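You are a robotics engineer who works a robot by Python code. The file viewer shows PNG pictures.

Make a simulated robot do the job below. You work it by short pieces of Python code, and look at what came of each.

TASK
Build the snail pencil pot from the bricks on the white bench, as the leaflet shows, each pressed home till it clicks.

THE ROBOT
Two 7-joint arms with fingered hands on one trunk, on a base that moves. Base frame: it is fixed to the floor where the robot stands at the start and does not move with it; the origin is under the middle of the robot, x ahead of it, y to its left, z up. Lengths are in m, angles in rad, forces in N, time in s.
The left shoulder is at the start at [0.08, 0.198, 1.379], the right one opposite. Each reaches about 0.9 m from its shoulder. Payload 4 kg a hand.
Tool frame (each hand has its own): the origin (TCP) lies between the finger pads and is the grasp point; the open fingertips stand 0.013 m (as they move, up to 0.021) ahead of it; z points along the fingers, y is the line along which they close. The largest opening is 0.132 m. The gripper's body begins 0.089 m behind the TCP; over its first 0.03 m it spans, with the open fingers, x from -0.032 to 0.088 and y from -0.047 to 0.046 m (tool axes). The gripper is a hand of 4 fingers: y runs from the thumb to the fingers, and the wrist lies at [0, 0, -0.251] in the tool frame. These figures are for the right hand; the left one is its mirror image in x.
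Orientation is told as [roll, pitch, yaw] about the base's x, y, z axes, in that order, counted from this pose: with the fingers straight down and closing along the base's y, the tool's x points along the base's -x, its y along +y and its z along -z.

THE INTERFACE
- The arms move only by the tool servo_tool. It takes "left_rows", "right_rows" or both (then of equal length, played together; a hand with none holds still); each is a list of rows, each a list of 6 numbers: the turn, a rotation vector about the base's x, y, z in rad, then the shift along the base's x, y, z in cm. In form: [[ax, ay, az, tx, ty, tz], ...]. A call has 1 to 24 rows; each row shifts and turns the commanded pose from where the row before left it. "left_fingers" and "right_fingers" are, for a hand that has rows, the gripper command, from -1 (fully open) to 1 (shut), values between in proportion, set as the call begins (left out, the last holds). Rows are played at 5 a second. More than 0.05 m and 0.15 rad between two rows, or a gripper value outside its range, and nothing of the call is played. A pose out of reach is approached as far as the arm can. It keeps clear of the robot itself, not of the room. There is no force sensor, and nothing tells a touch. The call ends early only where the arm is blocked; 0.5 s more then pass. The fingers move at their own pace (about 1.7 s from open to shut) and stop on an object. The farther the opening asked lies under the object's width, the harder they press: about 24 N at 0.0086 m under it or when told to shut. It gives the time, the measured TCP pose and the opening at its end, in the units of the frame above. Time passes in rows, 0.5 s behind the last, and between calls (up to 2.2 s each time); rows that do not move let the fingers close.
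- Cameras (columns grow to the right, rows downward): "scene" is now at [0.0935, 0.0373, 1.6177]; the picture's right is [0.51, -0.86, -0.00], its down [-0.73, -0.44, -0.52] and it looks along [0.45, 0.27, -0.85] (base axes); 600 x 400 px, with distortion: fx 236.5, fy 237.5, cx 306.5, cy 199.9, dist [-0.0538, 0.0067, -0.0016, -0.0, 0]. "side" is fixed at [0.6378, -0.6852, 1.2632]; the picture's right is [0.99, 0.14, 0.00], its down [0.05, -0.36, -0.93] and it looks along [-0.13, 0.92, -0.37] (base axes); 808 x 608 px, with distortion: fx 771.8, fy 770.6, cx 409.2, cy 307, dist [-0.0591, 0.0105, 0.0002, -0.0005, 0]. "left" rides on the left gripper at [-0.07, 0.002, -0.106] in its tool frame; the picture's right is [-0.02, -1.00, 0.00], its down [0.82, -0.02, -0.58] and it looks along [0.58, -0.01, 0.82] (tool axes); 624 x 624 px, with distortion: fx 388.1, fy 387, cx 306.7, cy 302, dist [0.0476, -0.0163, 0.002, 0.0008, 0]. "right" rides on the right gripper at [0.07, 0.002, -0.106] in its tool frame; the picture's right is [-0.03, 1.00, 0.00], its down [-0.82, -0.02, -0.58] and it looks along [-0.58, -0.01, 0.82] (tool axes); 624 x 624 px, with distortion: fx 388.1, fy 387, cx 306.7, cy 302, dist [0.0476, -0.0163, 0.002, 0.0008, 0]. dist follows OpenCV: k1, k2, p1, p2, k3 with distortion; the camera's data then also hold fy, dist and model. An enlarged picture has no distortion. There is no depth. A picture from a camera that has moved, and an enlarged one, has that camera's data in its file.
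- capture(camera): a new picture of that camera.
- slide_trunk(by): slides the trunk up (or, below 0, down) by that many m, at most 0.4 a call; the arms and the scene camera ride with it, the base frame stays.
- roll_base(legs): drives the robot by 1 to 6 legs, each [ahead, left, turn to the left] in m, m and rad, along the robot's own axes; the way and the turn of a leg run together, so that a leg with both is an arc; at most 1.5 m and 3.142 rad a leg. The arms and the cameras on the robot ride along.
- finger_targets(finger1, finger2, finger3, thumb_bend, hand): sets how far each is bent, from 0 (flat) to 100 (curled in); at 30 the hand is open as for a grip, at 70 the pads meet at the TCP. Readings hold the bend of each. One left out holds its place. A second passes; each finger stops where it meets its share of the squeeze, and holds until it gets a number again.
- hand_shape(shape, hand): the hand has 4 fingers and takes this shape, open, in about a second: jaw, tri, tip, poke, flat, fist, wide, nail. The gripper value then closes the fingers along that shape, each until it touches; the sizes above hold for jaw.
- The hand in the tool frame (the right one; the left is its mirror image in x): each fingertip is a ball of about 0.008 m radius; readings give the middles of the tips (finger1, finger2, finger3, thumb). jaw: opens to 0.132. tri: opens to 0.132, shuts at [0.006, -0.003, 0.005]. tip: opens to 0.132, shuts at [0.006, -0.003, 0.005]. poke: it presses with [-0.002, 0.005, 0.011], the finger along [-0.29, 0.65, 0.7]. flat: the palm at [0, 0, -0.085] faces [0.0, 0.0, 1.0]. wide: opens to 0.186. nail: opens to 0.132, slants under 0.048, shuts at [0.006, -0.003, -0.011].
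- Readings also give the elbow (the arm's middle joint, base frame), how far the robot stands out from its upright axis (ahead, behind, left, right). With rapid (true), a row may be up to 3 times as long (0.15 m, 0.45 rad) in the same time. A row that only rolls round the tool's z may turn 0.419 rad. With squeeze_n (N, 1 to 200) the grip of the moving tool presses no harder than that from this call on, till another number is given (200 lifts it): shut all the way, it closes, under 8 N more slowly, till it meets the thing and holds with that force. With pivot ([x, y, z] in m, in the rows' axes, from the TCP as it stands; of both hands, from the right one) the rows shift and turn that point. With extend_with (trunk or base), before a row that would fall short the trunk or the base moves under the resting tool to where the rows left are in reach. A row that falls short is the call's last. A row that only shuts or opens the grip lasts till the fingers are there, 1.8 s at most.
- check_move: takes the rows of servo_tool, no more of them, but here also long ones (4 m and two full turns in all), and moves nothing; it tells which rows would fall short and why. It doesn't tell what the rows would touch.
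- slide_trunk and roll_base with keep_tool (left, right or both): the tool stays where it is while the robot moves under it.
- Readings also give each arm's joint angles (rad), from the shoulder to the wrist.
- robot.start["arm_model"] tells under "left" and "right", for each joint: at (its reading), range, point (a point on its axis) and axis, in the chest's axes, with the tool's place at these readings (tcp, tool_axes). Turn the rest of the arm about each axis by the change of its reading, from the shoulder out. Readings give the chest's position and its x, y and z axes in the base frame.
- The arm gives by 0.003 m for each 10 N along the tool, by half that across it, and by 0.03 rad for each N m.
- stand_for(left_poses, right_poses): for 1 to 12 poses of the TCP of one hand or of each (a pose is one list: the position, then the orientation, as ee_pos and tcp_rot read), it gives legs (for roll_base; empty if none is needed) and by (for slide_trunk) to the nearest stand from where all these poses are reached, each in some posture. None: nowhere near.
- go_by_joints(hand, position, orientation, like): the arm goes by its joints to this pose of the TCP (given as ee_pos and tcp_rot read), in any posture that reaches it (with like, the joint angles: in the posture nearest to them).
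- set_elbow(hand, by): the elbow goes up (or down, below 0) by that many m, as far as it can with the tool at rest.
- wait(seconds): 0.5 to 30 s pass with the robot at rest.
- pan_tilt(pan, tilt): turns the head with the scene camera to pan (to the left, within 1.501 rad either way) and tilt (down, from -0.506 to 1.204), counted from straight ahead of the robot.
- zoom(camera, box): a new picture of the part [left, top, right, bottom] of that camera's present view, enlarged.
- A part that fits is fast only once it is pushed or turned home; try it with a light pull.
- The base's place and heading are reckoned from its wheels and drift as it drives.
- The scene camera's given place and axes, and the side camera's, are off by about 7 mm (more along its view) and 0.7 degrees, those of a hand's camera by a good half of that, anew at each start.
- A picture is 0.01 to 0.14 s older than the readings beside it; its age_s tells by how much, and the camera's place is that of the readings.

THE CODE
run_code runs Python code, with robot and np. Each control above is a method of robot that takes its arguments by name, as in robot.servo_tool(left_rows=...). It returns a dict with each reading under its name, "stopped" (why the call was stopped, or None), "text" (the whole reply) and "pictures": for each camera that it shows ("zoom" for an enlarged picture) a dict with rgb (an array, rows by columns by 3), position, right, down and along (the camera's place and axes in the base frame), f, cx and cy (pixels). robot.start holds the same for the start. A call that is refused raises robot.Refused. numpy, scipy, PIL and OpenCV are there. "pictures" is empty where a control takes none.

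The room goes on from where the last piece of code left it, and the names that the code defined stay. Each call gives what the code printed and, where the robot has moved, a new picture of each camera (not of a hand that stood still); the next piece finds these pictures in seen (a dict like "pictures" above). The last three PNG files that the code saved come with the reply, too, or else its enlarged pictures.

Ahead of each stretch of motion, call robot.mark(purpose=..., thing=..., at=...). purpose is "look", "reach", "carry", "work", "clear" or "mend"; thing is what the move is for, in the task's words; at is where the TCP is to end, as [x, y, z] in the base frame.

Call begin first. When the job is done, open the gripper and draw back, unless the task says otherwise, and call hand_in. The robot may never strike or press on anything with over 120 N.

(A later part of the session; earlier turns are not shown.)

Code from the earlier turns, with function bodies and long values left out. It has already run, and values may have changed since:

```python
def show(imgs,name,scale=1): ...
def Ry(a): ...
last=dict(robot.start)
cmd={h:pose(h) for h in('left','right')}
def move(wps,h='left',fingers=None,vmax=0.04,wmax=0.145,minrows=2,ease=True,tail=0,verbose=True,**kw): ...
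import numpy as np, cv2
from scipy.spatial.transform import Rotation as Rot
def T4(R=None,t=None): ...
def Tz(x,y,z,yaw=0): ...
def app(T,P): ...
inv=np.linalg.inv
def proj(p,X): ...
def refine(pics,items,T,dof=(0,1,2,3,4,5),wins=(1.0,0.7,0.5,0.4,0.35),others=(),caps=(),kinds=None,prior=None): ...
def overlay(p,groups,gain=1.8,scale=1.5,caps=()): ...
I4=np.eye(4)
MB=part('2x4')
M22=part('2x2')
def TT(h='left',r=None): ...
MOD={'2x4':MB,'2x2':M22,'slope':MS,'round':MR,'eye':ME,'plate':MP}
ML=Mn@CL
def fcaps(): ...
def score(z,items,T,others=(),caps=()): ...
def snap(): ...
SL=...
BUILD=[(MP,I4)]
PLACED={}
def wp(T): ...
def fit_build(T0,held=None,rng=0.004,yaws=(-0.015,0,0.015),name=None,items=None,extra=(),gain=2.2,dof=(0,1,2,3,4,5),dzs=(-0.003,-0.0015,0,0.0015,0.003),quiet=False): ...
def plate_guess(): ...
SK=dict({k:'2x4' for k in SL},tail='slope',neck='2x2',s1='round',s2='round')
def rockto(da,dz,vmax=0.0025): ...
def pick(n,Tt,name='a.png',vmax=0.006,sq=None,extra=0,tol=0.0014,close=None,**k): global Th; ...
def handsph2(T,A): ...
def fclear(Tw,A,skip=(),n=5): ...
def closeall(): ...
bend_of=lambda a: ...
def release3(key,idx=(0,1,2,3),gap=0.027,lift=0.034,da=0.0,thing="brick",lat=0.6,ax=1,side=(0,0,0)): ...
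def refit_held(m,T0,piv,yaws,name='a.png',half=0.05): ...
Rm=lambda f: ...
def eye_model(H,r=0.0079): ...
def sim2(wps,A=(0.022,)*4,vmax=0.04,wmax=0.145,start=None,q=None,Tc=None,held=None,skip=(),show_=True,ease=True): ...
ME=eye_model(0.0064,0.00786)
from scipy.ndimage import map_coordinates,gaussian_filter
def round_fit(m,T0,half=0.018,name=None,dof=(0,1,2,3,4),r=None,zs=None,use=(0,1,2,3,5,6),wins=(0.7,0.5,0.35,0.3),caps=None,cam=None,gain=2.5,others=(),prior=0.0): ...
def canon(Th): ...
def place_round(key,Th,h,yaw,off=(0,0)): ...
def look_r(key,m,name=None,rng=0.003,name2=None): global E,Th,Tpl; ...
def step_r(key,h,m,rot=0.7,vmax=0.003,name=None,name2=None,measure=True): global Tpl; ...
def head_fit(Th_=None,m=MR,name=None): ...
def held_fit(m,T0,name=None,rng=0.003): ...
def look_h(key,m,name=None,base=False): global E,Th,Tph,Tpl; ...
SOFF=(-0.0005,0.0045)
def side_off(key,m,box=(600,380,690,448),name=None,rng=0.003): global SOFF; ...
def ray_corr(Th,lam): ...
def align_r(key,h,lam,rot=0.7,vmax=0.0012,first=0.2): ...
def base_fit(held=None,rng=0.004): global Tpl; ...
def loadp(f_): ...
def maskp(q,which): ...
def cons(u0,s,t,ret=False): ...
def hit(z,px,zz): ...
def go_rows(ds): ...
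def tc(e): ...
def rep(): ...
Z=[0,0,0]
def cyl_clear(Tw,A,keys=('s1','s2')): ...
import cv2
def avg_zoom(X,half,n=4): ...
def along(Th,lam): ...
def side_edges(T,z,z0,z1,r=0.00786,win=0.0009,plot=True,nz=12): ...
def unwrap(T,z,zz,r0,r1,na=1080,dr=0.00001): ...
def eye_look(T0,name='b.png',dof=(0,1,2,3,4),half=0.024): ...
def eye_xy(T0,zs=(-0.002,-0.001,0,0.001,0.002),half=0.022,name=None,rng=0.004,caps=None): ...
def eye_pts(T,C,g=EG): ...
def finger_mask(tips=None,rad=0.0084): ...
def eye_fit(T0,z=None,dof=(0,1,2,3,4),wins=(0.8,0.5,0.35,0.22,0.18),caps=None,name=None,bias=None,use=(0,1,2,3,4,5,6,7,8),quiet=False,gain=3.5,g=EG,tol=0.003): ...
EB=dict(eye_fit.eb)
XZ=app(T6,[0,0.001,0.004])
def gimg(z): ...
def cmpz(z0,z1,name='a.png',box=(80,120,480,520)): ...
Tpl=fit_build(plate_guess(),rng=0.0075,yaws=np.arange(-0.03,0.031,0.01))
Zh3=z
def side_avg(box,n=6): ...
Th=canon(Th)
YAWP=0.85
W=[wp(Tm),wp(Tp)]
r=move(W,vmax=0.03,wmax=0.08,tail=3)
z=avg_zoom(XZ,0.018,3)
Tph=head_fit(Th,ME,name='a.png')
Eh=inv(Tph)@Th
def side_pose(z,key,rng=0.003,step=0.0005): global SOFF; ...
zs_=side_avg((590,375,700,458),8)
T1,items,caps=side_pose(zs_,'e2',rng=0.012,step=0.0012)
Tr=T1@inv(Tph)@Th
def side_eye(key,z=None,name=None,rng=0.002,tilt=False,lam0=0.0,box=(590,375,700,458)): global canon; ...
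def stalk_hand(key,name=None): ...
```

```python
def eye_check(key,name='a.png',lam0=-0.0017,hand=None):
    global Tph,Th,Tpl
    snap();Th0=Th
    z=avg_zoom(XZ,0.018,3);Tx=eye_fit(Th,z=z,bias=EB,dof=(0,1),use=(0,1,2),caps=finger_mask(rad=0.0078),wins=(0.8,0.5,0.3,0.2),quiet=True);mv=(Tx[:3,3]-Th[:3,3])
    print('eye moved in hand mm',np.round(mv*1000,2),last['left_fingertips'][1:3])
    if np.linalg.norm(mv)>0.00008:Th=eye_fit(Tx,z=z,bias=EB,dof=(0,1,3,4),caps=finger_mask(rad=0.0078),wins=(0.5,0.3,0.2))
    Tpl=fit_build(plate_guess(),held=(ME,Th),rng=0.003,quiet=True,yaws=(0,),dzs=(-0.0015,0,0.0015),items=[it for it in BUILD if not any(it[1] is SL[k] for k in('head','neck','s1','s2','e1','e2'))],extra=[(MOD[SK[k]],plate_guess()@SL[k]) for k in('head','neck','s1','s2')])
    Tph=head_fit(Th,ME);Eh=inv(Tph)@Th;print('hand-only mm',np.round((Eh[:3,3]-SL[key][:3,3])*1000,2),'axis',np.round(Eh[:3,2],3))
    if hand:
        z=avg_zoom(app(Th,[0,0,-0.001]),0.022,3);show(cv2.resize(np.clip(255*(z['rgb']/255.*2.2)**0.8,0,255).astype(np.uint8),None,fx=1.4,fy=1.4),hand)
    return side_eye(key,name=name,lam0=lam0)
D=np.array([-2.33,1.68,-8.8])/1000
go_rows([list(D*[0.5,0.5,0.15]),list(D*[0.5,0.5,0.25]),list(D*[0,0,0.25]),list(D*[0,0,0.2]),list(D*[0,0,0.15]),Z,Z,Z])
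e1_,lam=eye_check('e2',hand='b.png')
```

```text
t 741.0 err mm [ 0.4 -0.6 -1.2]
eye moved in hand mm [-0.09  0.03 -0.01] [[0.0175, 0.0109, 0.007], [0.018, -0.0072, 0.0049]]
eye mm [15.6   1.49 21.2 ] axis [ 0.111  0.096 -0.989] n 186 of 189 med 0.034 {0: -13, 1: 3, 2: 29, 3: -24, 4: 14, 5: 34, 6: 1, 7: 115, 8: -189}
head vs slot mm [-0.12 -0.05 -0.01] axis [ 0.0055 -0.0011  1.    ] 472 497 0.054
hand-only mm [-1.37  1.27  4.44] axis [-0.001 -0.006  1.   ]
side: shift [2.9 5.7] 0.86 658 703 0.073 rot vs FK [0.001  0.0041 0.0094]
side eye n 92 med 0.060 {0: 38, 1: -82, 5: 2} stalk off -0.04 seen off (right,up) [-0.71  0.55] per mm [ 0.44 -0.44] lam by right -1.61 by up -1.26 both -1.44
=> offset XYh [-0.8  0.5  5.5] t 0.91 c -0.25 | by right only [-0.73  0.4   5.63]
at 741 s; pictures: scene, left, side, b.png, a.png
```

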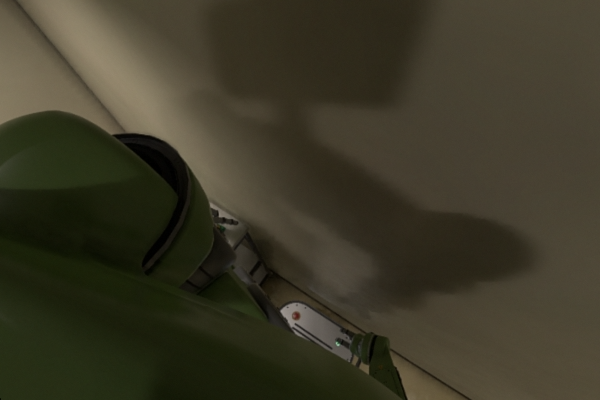

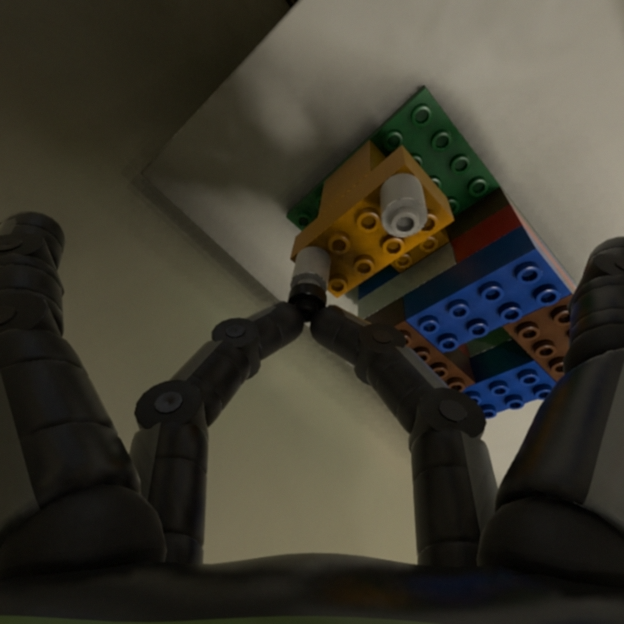

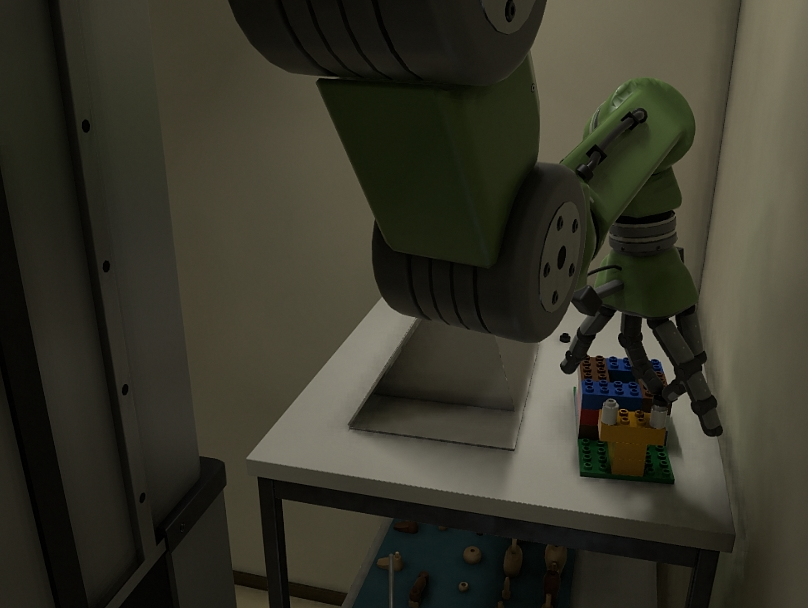

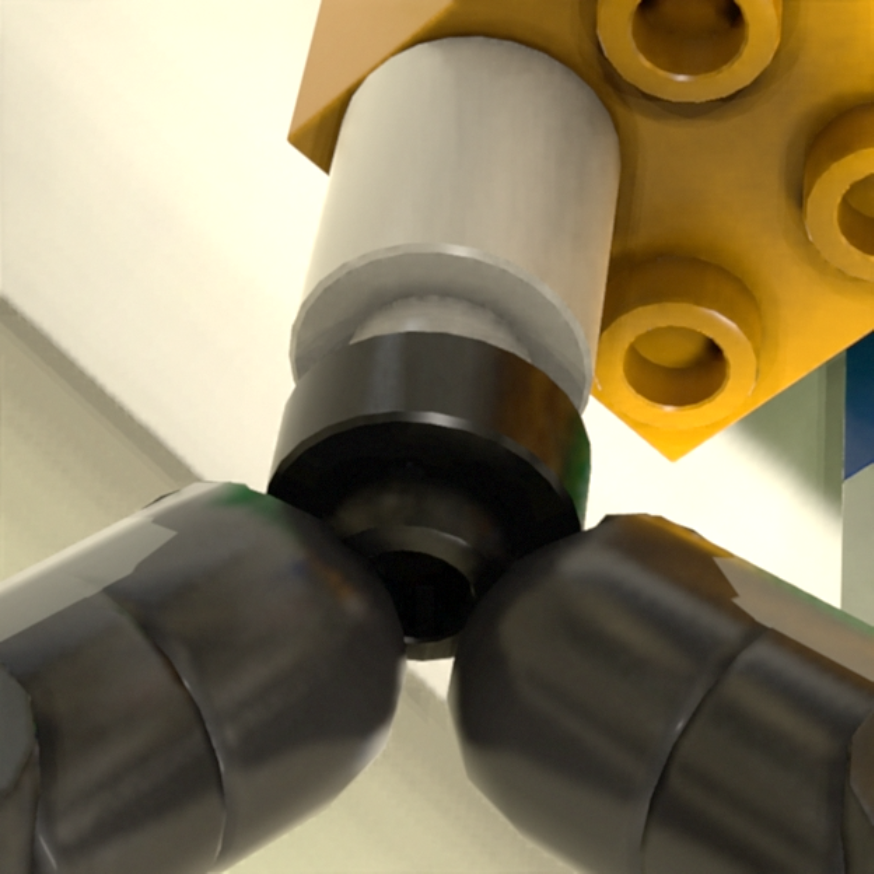

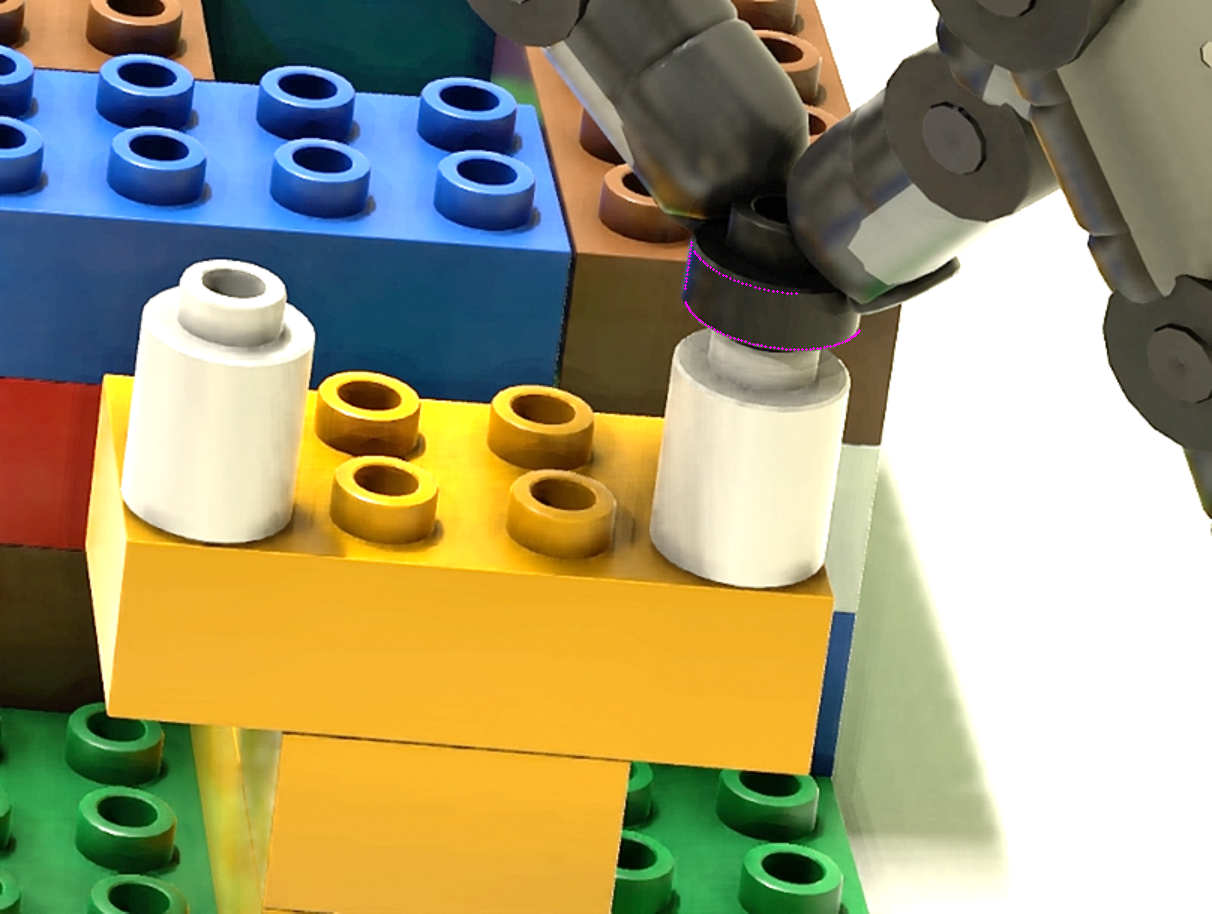

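```python
D=np.array([0.55,-0.30,-0.6])/1000
go_rows([list(D*[0.6,0.6,0.3]),list(D*[0.4,0.4,0.7]),Z,Z,Z])
e1_,lam=eye_check('e2',hand='b.png')
```

```text
t 742.1 err mm [ 0.3 -1.6 -1.7]
eye moved in hand mm [-0.01  0.01 -0.  ] [[0.0175, 0.0109, 0.007], [0.018, -0.0072, 0.0049]]
head vs slot mm [-0.15 -0.03 -0.02] axis [ 0.0063 -0.0015  1.    ] 474 494 0.052
hand-only mm [-0.21  0.89  4.21] axis [-0.001 -0.005  1.   ]
side: shift [2.8 6.9] 0.81 649 694 0.077 rot vs FK [-0.0006  0.0041  0.0109]
side eye n 100 med 0.049 {0: 23, 1: -73, 5: -14} stalk off -0.05 seen off (right,up) [-0.7  0.5] per mm [ 0.44 -0.44] lam by right -1.58 by up -1.13 both -1.36
=> offset XYh [0.33 0.16 5.22] t -0.11 c 0.35 | by right only [0.42 0.04 5.39]
at 742 s; pictures: scene, side, b.png, a.png
```

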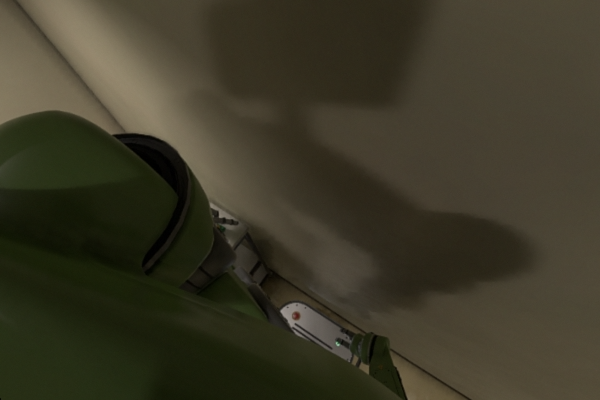

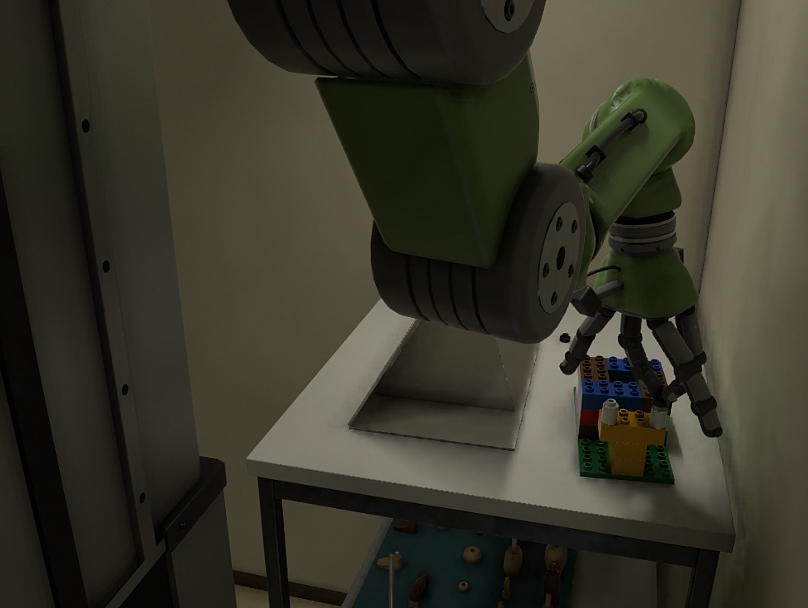

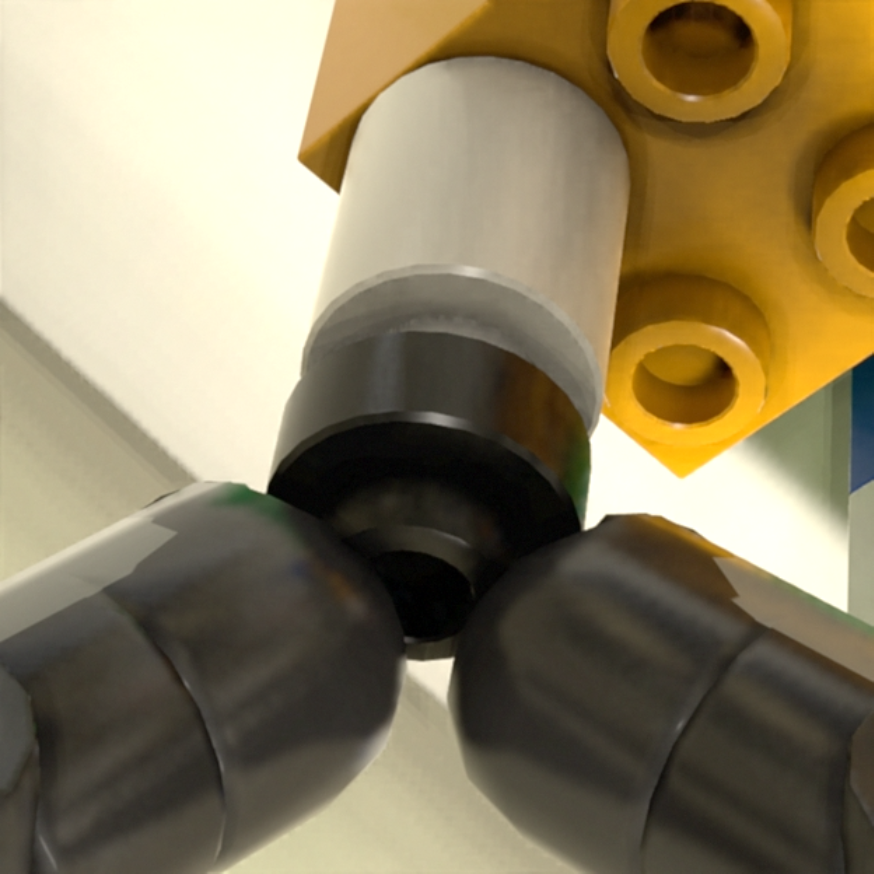

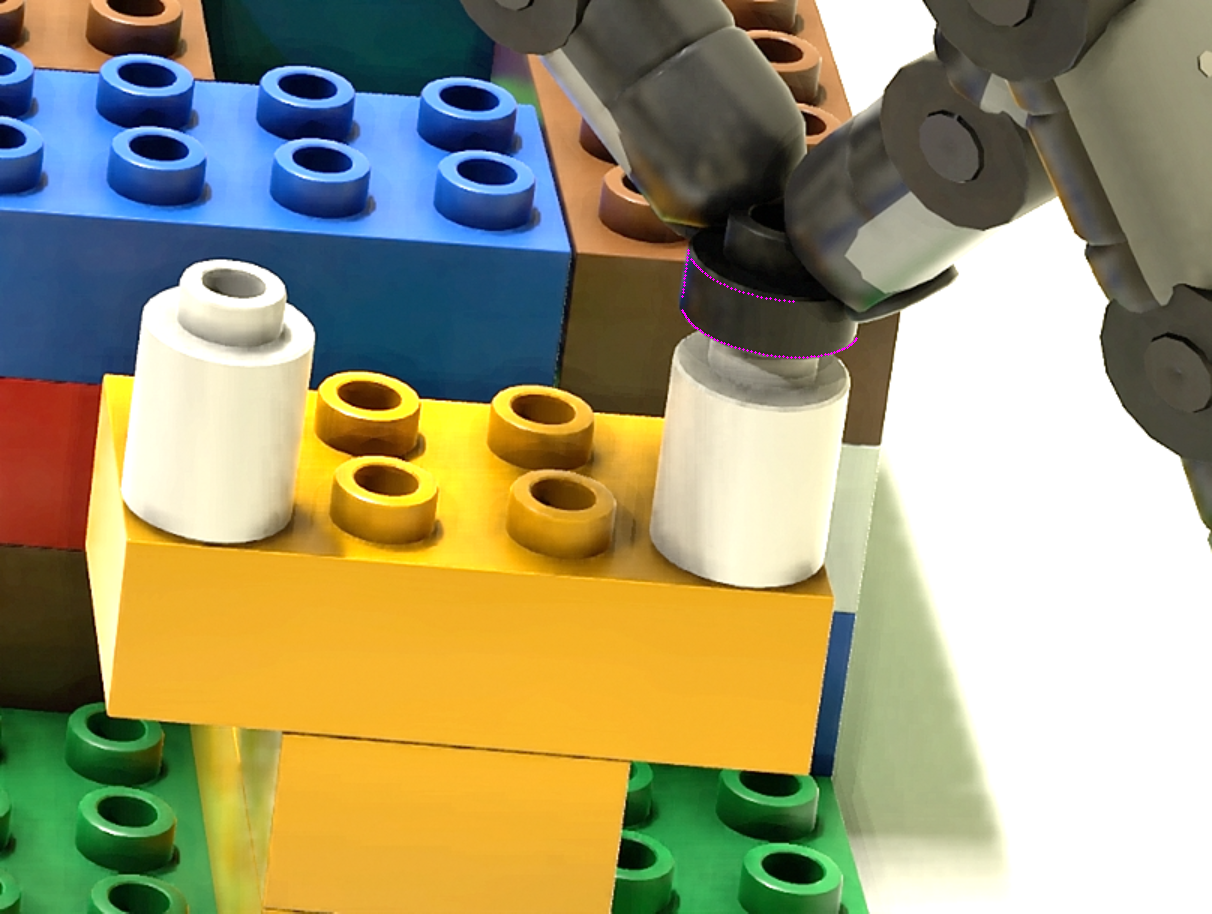

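```python
robot.mark(purpose='work',thing='black round plate (eye)',at=[float(x) for x in cmd['left'][0]-[0,0,0.0053]])
go_rows([[-0.00005,0,-0.0006],[0,0,-0.0006],[0,0,-0.0006],[0,0,-0.0005],Z,Z,Z])
e1_,lam=eye_check('e2',hand='b.png')
```

```text
t 743.6 err mm [ 0.9 -2.1  0.4]
eye moved in hand mm [-0.33  0.09 -0.03] [[0.0175, 0.0109, 0.007], [0.018, -0.0072, 0.0049]]
eye mm [15.85  1.45 21.22] axis [ 0.061  0.102 -0.993] n 180 of 191 med 0.028 {0: -15, 1: -2, 2: 28, 3: -33, 4: -5, 5: 37, 6: 6, 7: -13, 8: -139}
head vs slot mm [-0.14 -0.04 -0.  ] axis [ 0.0061 -0.0018  1.    ] 481 493 0.054
hand-only mm [-0.47  1.04  2.72] axis [ 0.038 -0.038  0.999]
side: shift [1.9 5.5] 0.86 639 682 0.073 rot vs FK [0.001  0.0049 0.0108]
side eye n 97 med 0.040 {0: 11, 1: -39, 5: -32} stalk off -0.10 seen off (right,up) [-0.68  0.57] per mm [ 0.44 -0.43] lam by right -1.53 by up -1.30 both -1.42
=> offset XYh [0.1  0.27 3.78] t 0.13 c 0.26 | by right only [0.14 0.21 3.86]
at 744 s; pictures: scene, side, b.png, a.png
```

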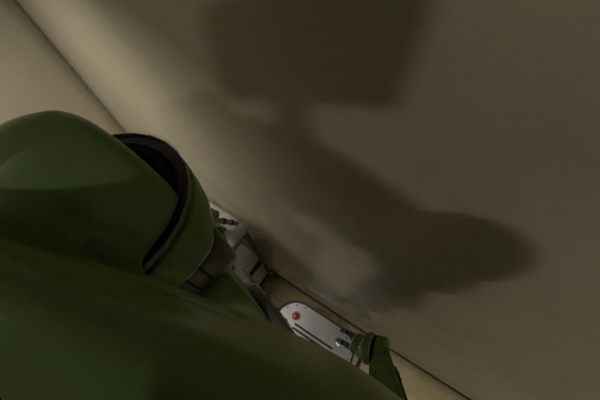

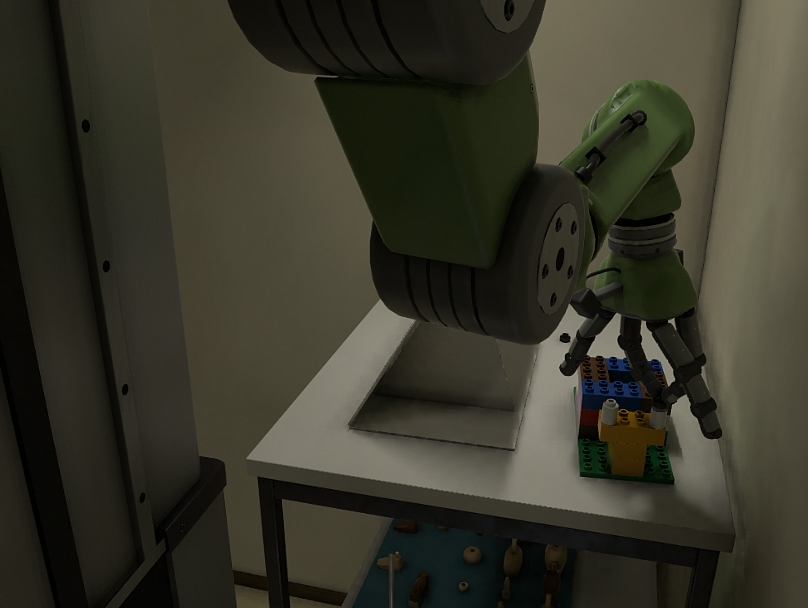

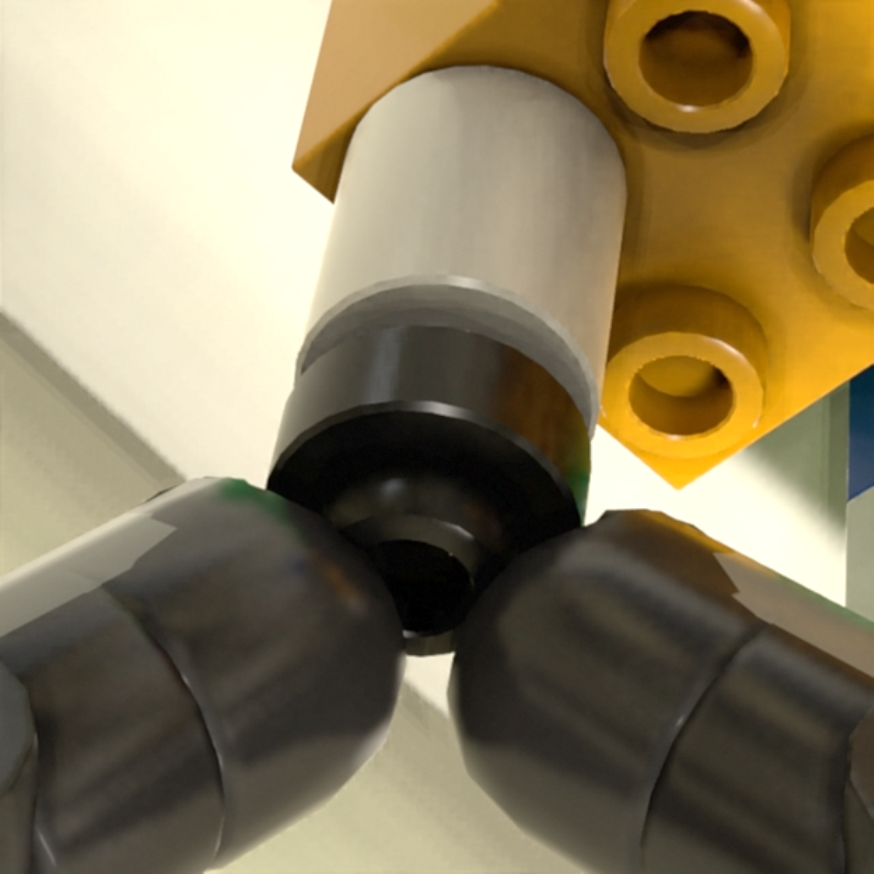

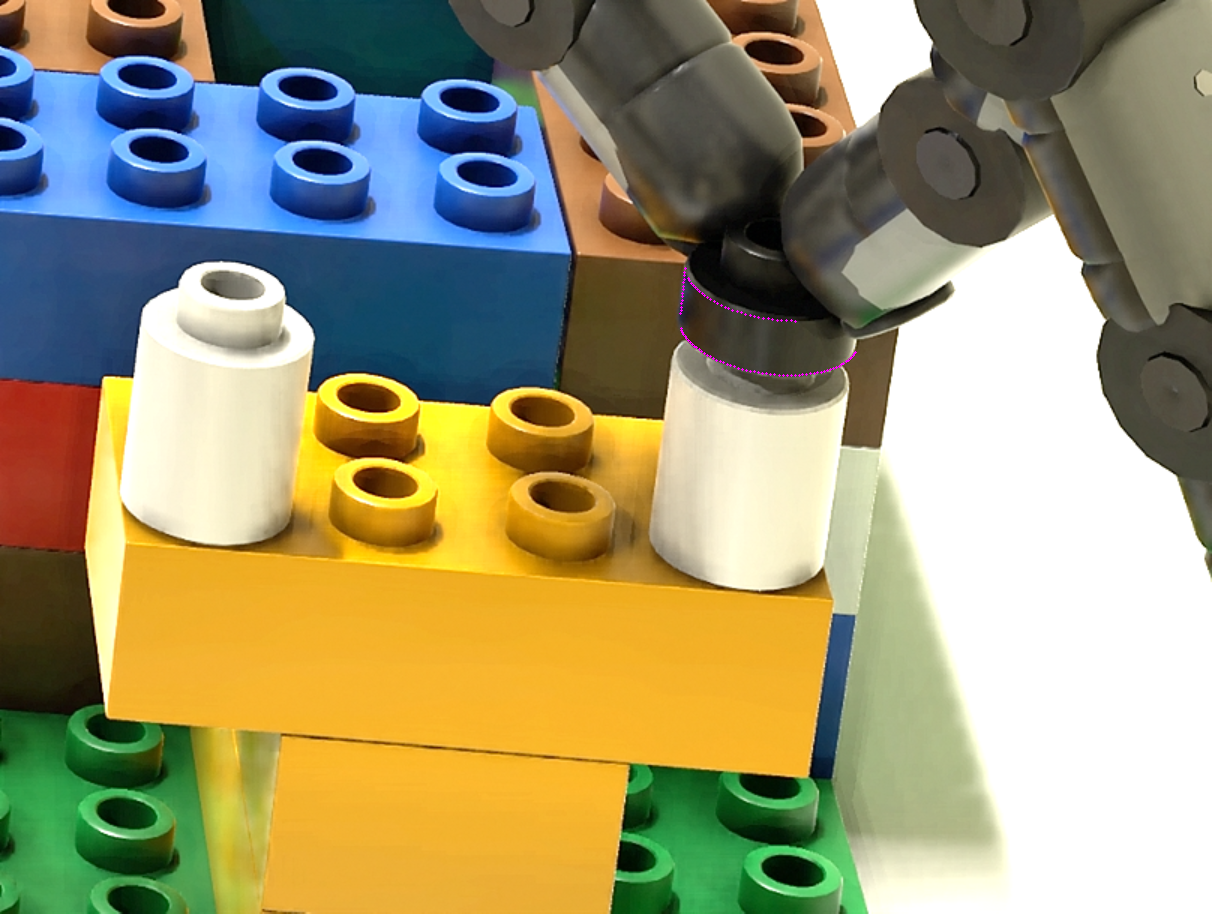

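```python
go_rows([[-0.0001,-0.00005,-0.0005],[-0.00005,0,-0.0005],[0,0,-0.0005],Z,Z,Z])
e1_,lam=eye_check('e2',hand='b.png',lam0=-0.0014)
```

```text
t 744.9 err mm [-0.5 -0.7  0.7]
eye moved in hand mm [0.54 0.13 0.05] [[0.0175, 0.0109, 0.007], [0.018, -0.0072, 0.0049]]
eye mm [15.77  1.75 21.23] axis [ 0.141  0.085 -0.986] n 179 of 181 med 0.033 {0: -13, 1: 2, 2: 30, 3: -15, 4: 7, 5: 58, 6: 11, 7: 155, 8: -132}
head vs slot mm [-0.11 -0.03  0.02] axis [ 0.0065 -0.0015  1.    ] 477 493 0.051
hand-only mm [-0.65  1.44  1.79] axis [-0.028  0.008  1.   ]
side: shift [4.1 5.2] 0.87 645 679 0.074 rot vs FK [-0.0028  0.004   0.0091]
side eye n 93 med 0.044 {0: 17, 1: -41, 5: -66} stalk off -0.02 seen off (right,up) [-1.01  0.79] per mm [ 0.44 -0.43] lam by right -2.27 by up -1.83 both -2.06
=> offset XYh [0.17 0.33 3.31] t 0.12 c 0.35 | by right only [0.26 0.21 3.47]
at 745 s; pictures: scene, side, b.png, a.png
```

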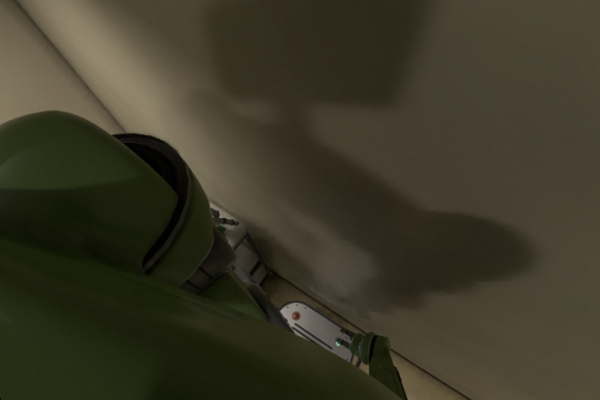

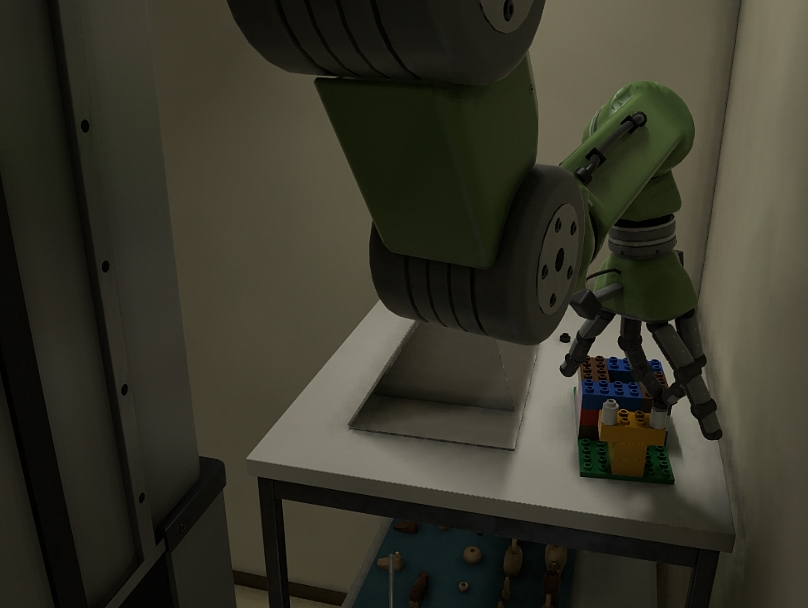

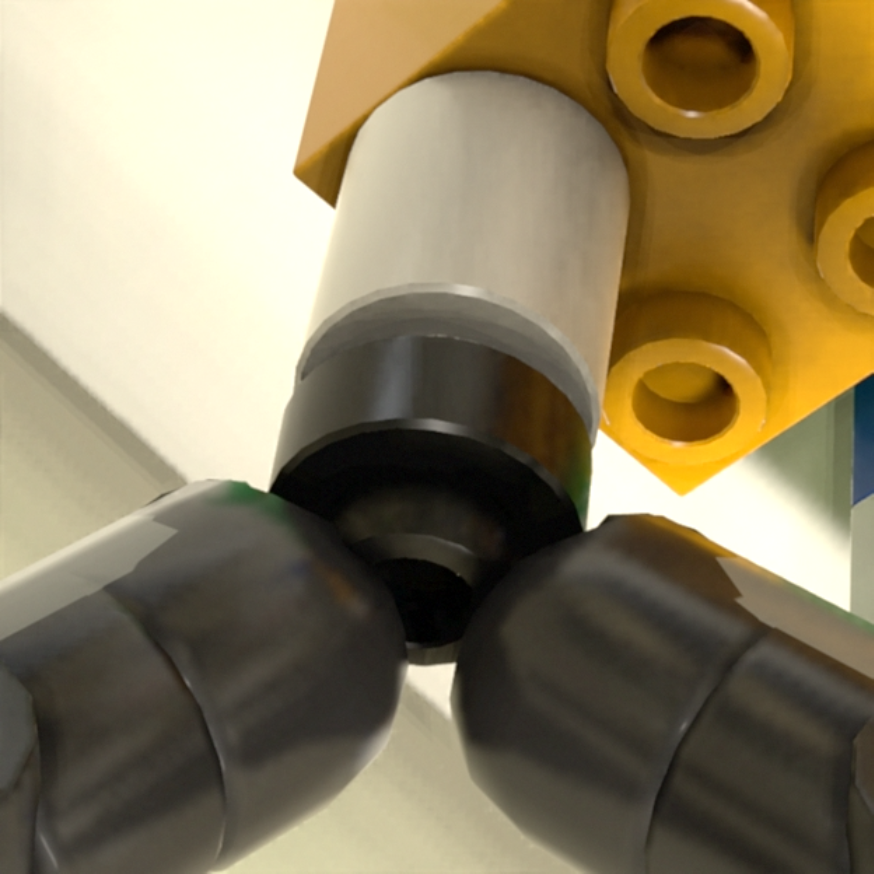

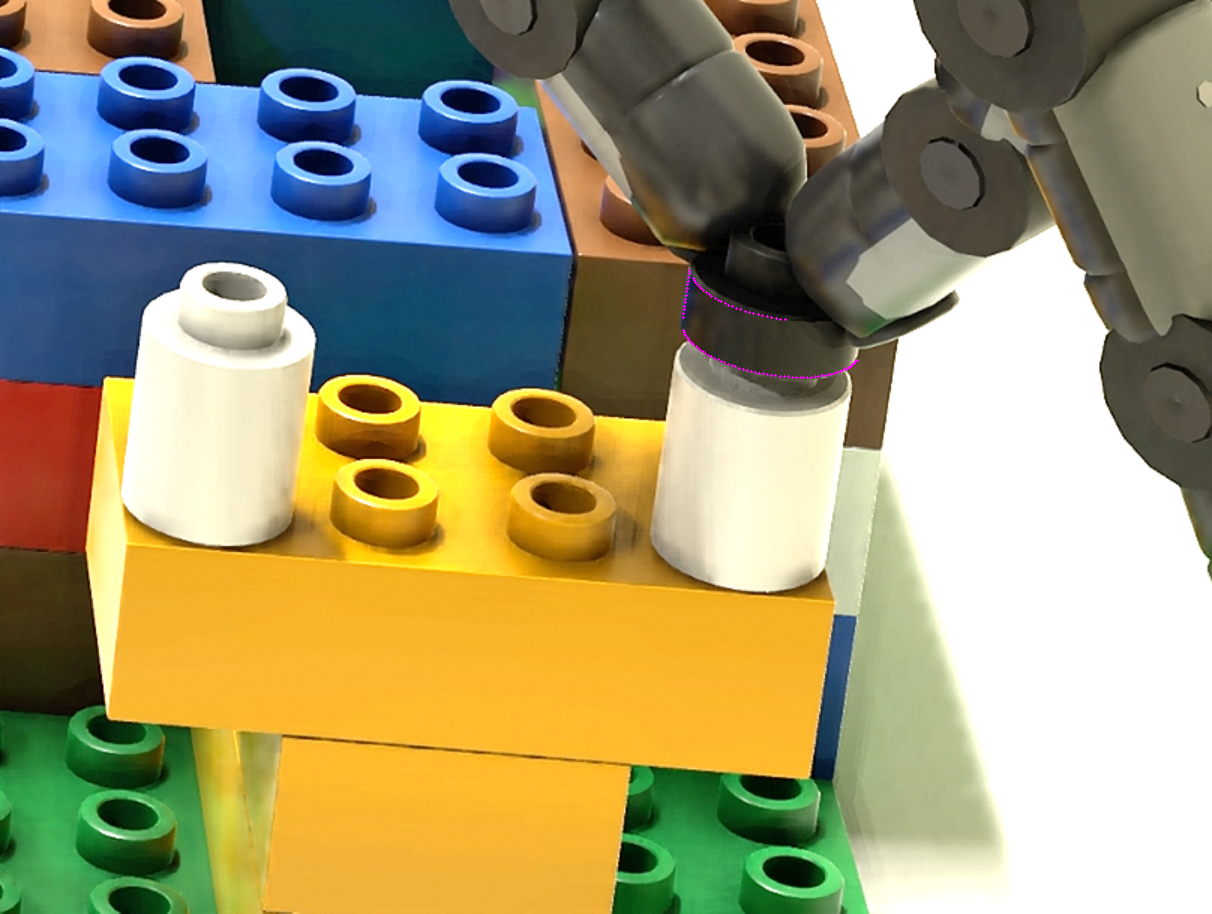

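```python
def sil_c(key,name='a.png',h=0.0034):
    T0=canon(Tph@SL[key]);z=avg_zoom(app(T0,[0,0,0.0]),0.018,6)
    # straighten: across = along the outline normals, down = along the stalk's axis
    C=np.array(z['position']);c=app(inv(T0),C);a0=np.arctan2(c[1],c[0]);b=np.arccos(0.00783/np.hypot(c[0],c[1]));s=np.arange(-0.0015,0.0015,0.00001);zz=np.arange(-0.012,0.012,0.00004);ims=[]
    for sg in(-1,1):
        a=a0+sg*b;n=np.array([np.cos(a),np.sin(a),0]);S_,Z_=np.meshgrid(s*sg,zz)
        q=proj(z,app(T0,(0.00783+S_.ravel())[:,None]*n+Z_.ravel()[:,None]*[0,0,1]))
        im=np.stack([map_coordinates(z['rgb'][:,:,ch],[q[:,1],q[:,0]],order=1).reshape(S_.shape) for ch in range(3)],-1)[::-1]
        im=np.clip(255*(im/255.*2.3)**0.7,0,255).astype(np.uint8);im[::8,150]=(255,0,255);im[::16,100]=im[::16,200]=(0,255,0);ims.append(im);ims.append(np.full((len(zz),6,3),255,np.uint8))
    show(cv2.resize(np.hstack(ims),None,fx=1.5,fy=1.5),name)
sil_c('e2');stalk_hand('e2')
```

```text
eye mm [13.34  0.66 29.12] axis [ 0.116  0.1   -0.988] n 124 of 128 med 0.03 {1: -9, 2: 14, 5: 19, 6: -182}
stalk top vs head fit: t 0.01 c 0.22
at 745 s; pictures: a.png
```

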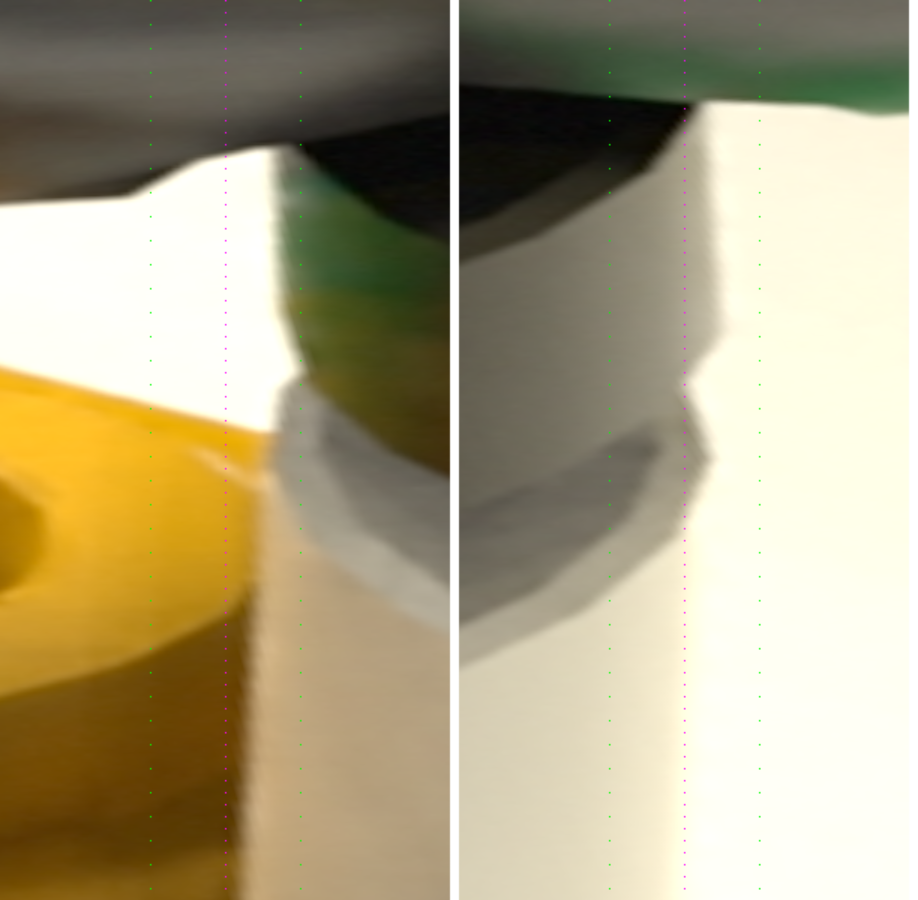

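```python
go_rows([[-0.00003,-0.0001,-0.0007],[0,-0.0001,-0.0007],[0,0,-0.0007],[0,0,-0.0006],Z,Z,Z])
e1_,lam=eye_check('e2',hand='b.png',lam0=-0.002)
```

```text
t 746.4 err mm [ 0.5 -0.6  1.6]
eye moved in hand mm [0.12 0.06 0.02] [[0.0173, 0.0119, 0.0067], [0.0181, -0.0059, 0.005]]
eye mm [15.62  1.99 21.22] axis [ 0.157  0.04  -0.987] n 120 of 177 med 0.084 {0: 8, 1: 19, 2: -10, 3: -58, 4: 0, 6: -27, 7: -66, 8: 117}
head vs slot mm [-0.14 -0.03 -0.04] axis [ 0.0067 -0.001   1.    ] 476 493 0.053
hand-only mm [-1.36  1.12  0.18] axis [-0.07  -0.013  0.997]
side: shift [2.9 5.5] 0.84 636 676 0.075 rot vs FK [-0.0035  0.0031  0.0097]
side eye n 75 med 0.076 {0: -23, 1: 16, 5: 62} stalk off -0.03 seen off (right,up) [-0.22  1.35] per mm [ 0.45 -0.43] lam by right -0.49 by up -3.13 both -1.76
=> offset XYh [-0.65  0.17  1.48] t 0.57 c -0.36 | by right only [-1.16  0.86  0.54]
at 746 s; pictures: scene, side, b.png, a.png
```

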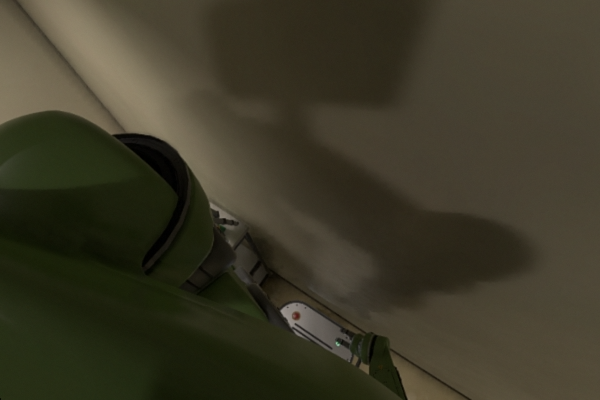

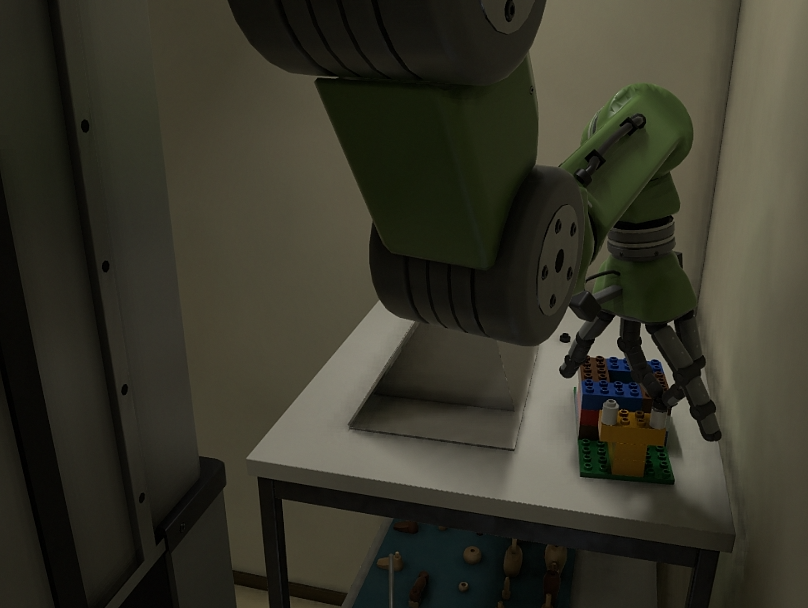

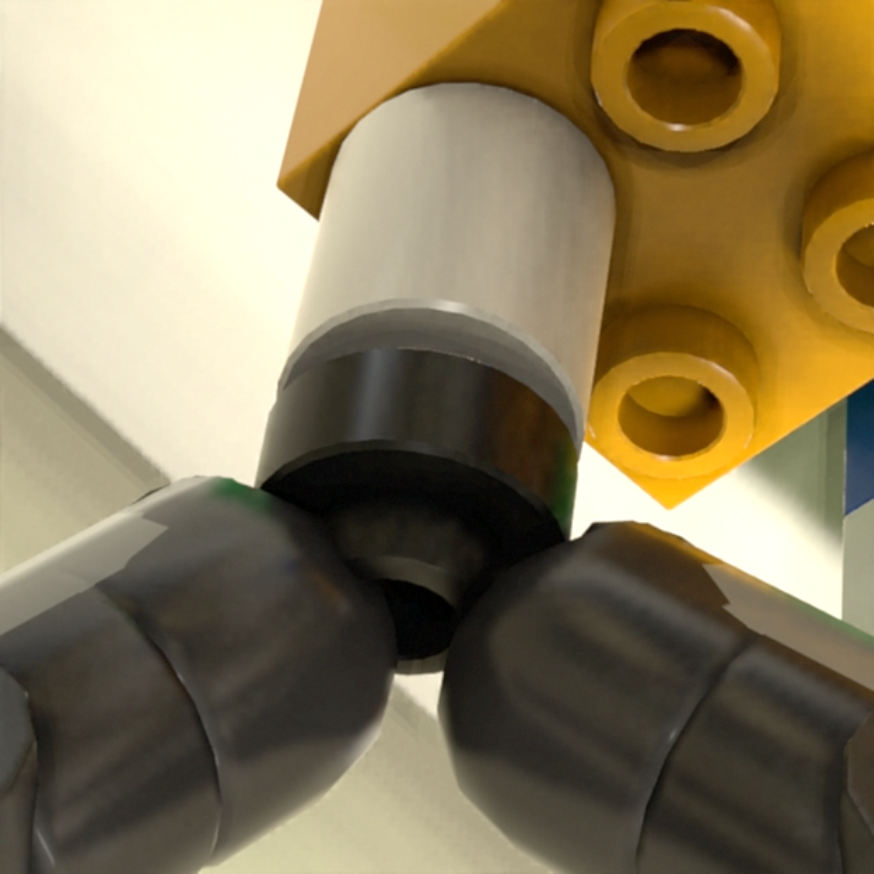

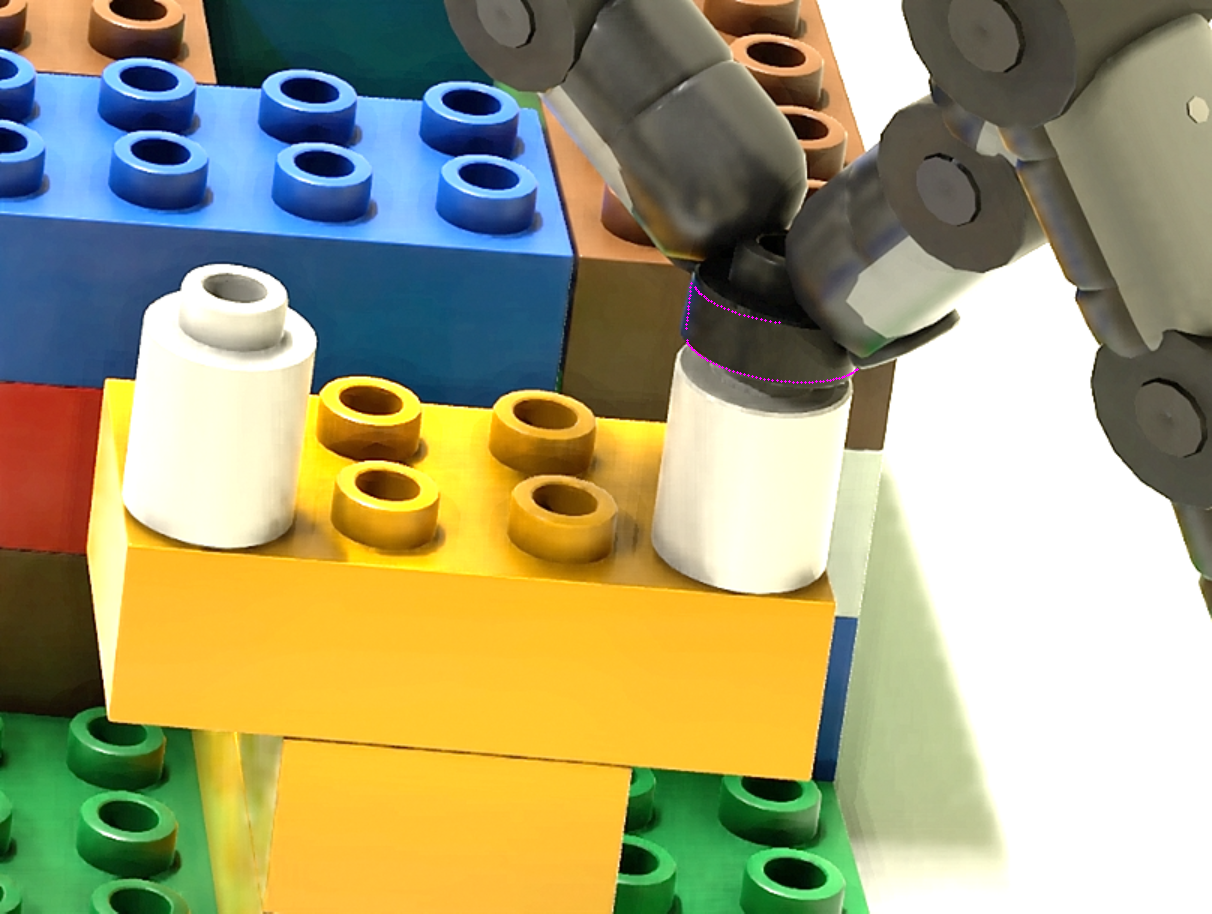

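```python
def eye_refit(T0,z=None,name=None):
    z=z or avg_zoom(XZ,0.018,4);best=None;mk=finger_mask(rad=0.0078)
    for dx in(-0.0005,0,0.0005,0.001):
        for ry in(-0.05,0,0.05):
            T=T0@Tz(dx,0,0.005)@T4(Ry(ry),[0,0,0])@Tz(0,0,-0.005)
            T1=eye_fit(T,z=z,bias=EB,caps=mk,quiet=True,wins=(0.6,0.4,0.25,0.18));sc=eye_fit.n/(0.03+eye_fit.med)
            if best is None or sc>best[0]:best=(sc,T1)
    return eye_fit(best[1],z=z,bias=EB,caps=mk,wins=(0.2,0.18),name=name)
Th=eye_refit(Th,name='b.png');Eh=inv(Tph)@Th;t,c=tc(None);print('hand-only',np.round((Eh[:3,3]-SL['e2'][:3,3])*1000,2),'tilt t %.3f c %.3f'%(Eh[:3,2]@t,Eh[:3,2]@c),t,c)
e1_,lam=side_eye('e2',name='a.png',lam0=-0.0015,tilt=True)
Tt_=Th.copy();Tt_[:3,3]+=lam*(app(Th,[0,0,0.003])-ML[:3,3])/np.linalg.norm(app(Th,[0,0,0.003])-ML[:3,3]);print('tips in part',np.round(app(inv(Tt_),np.array(last['left_fingertips'][1:3]))*1000,1).tolist())
sil_c('e2','c.png')
```

```text
eye mm [15.4   2.65 20.31] axis [ 0.209  0.104 -0.972] n 142 of 159 med 0.029 {0: -6, 1: -8, 2: 15, 3: -6, 4: 17, 7: 25}
hand-only [-0.72  1.26  1.12] tilt t 0.092 c 0.004 [-0.6808  0.7325  0.    ] [0.7325 0.6808 0.    ]
side: shift [2.8 5.4] 0.88 638 677 0.075 rot vs FK [-0.0032  0.0032  0.0094]
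eye axis by side [-0.053  0.095  0.994]
side eye n 90 med 0.065 {0: 19, 1: -154, 5: -28} stalk off -0.03 seen off (right,up) [-0.8   0.57] per mm [ 0.45 -0.43] lam by right -1.78 by up -1.34 both -1.57
=> offset XYh [-0.1   0.4   2.28] t 0.36 c 0.20 | by right only [-0.01  0.29  2.43]
tips in part [[-0.0, -7.9, 13.5], [0.8, 10.0, 13.5]]
at 746 s; pictures: b.png, a.png, c.png
```

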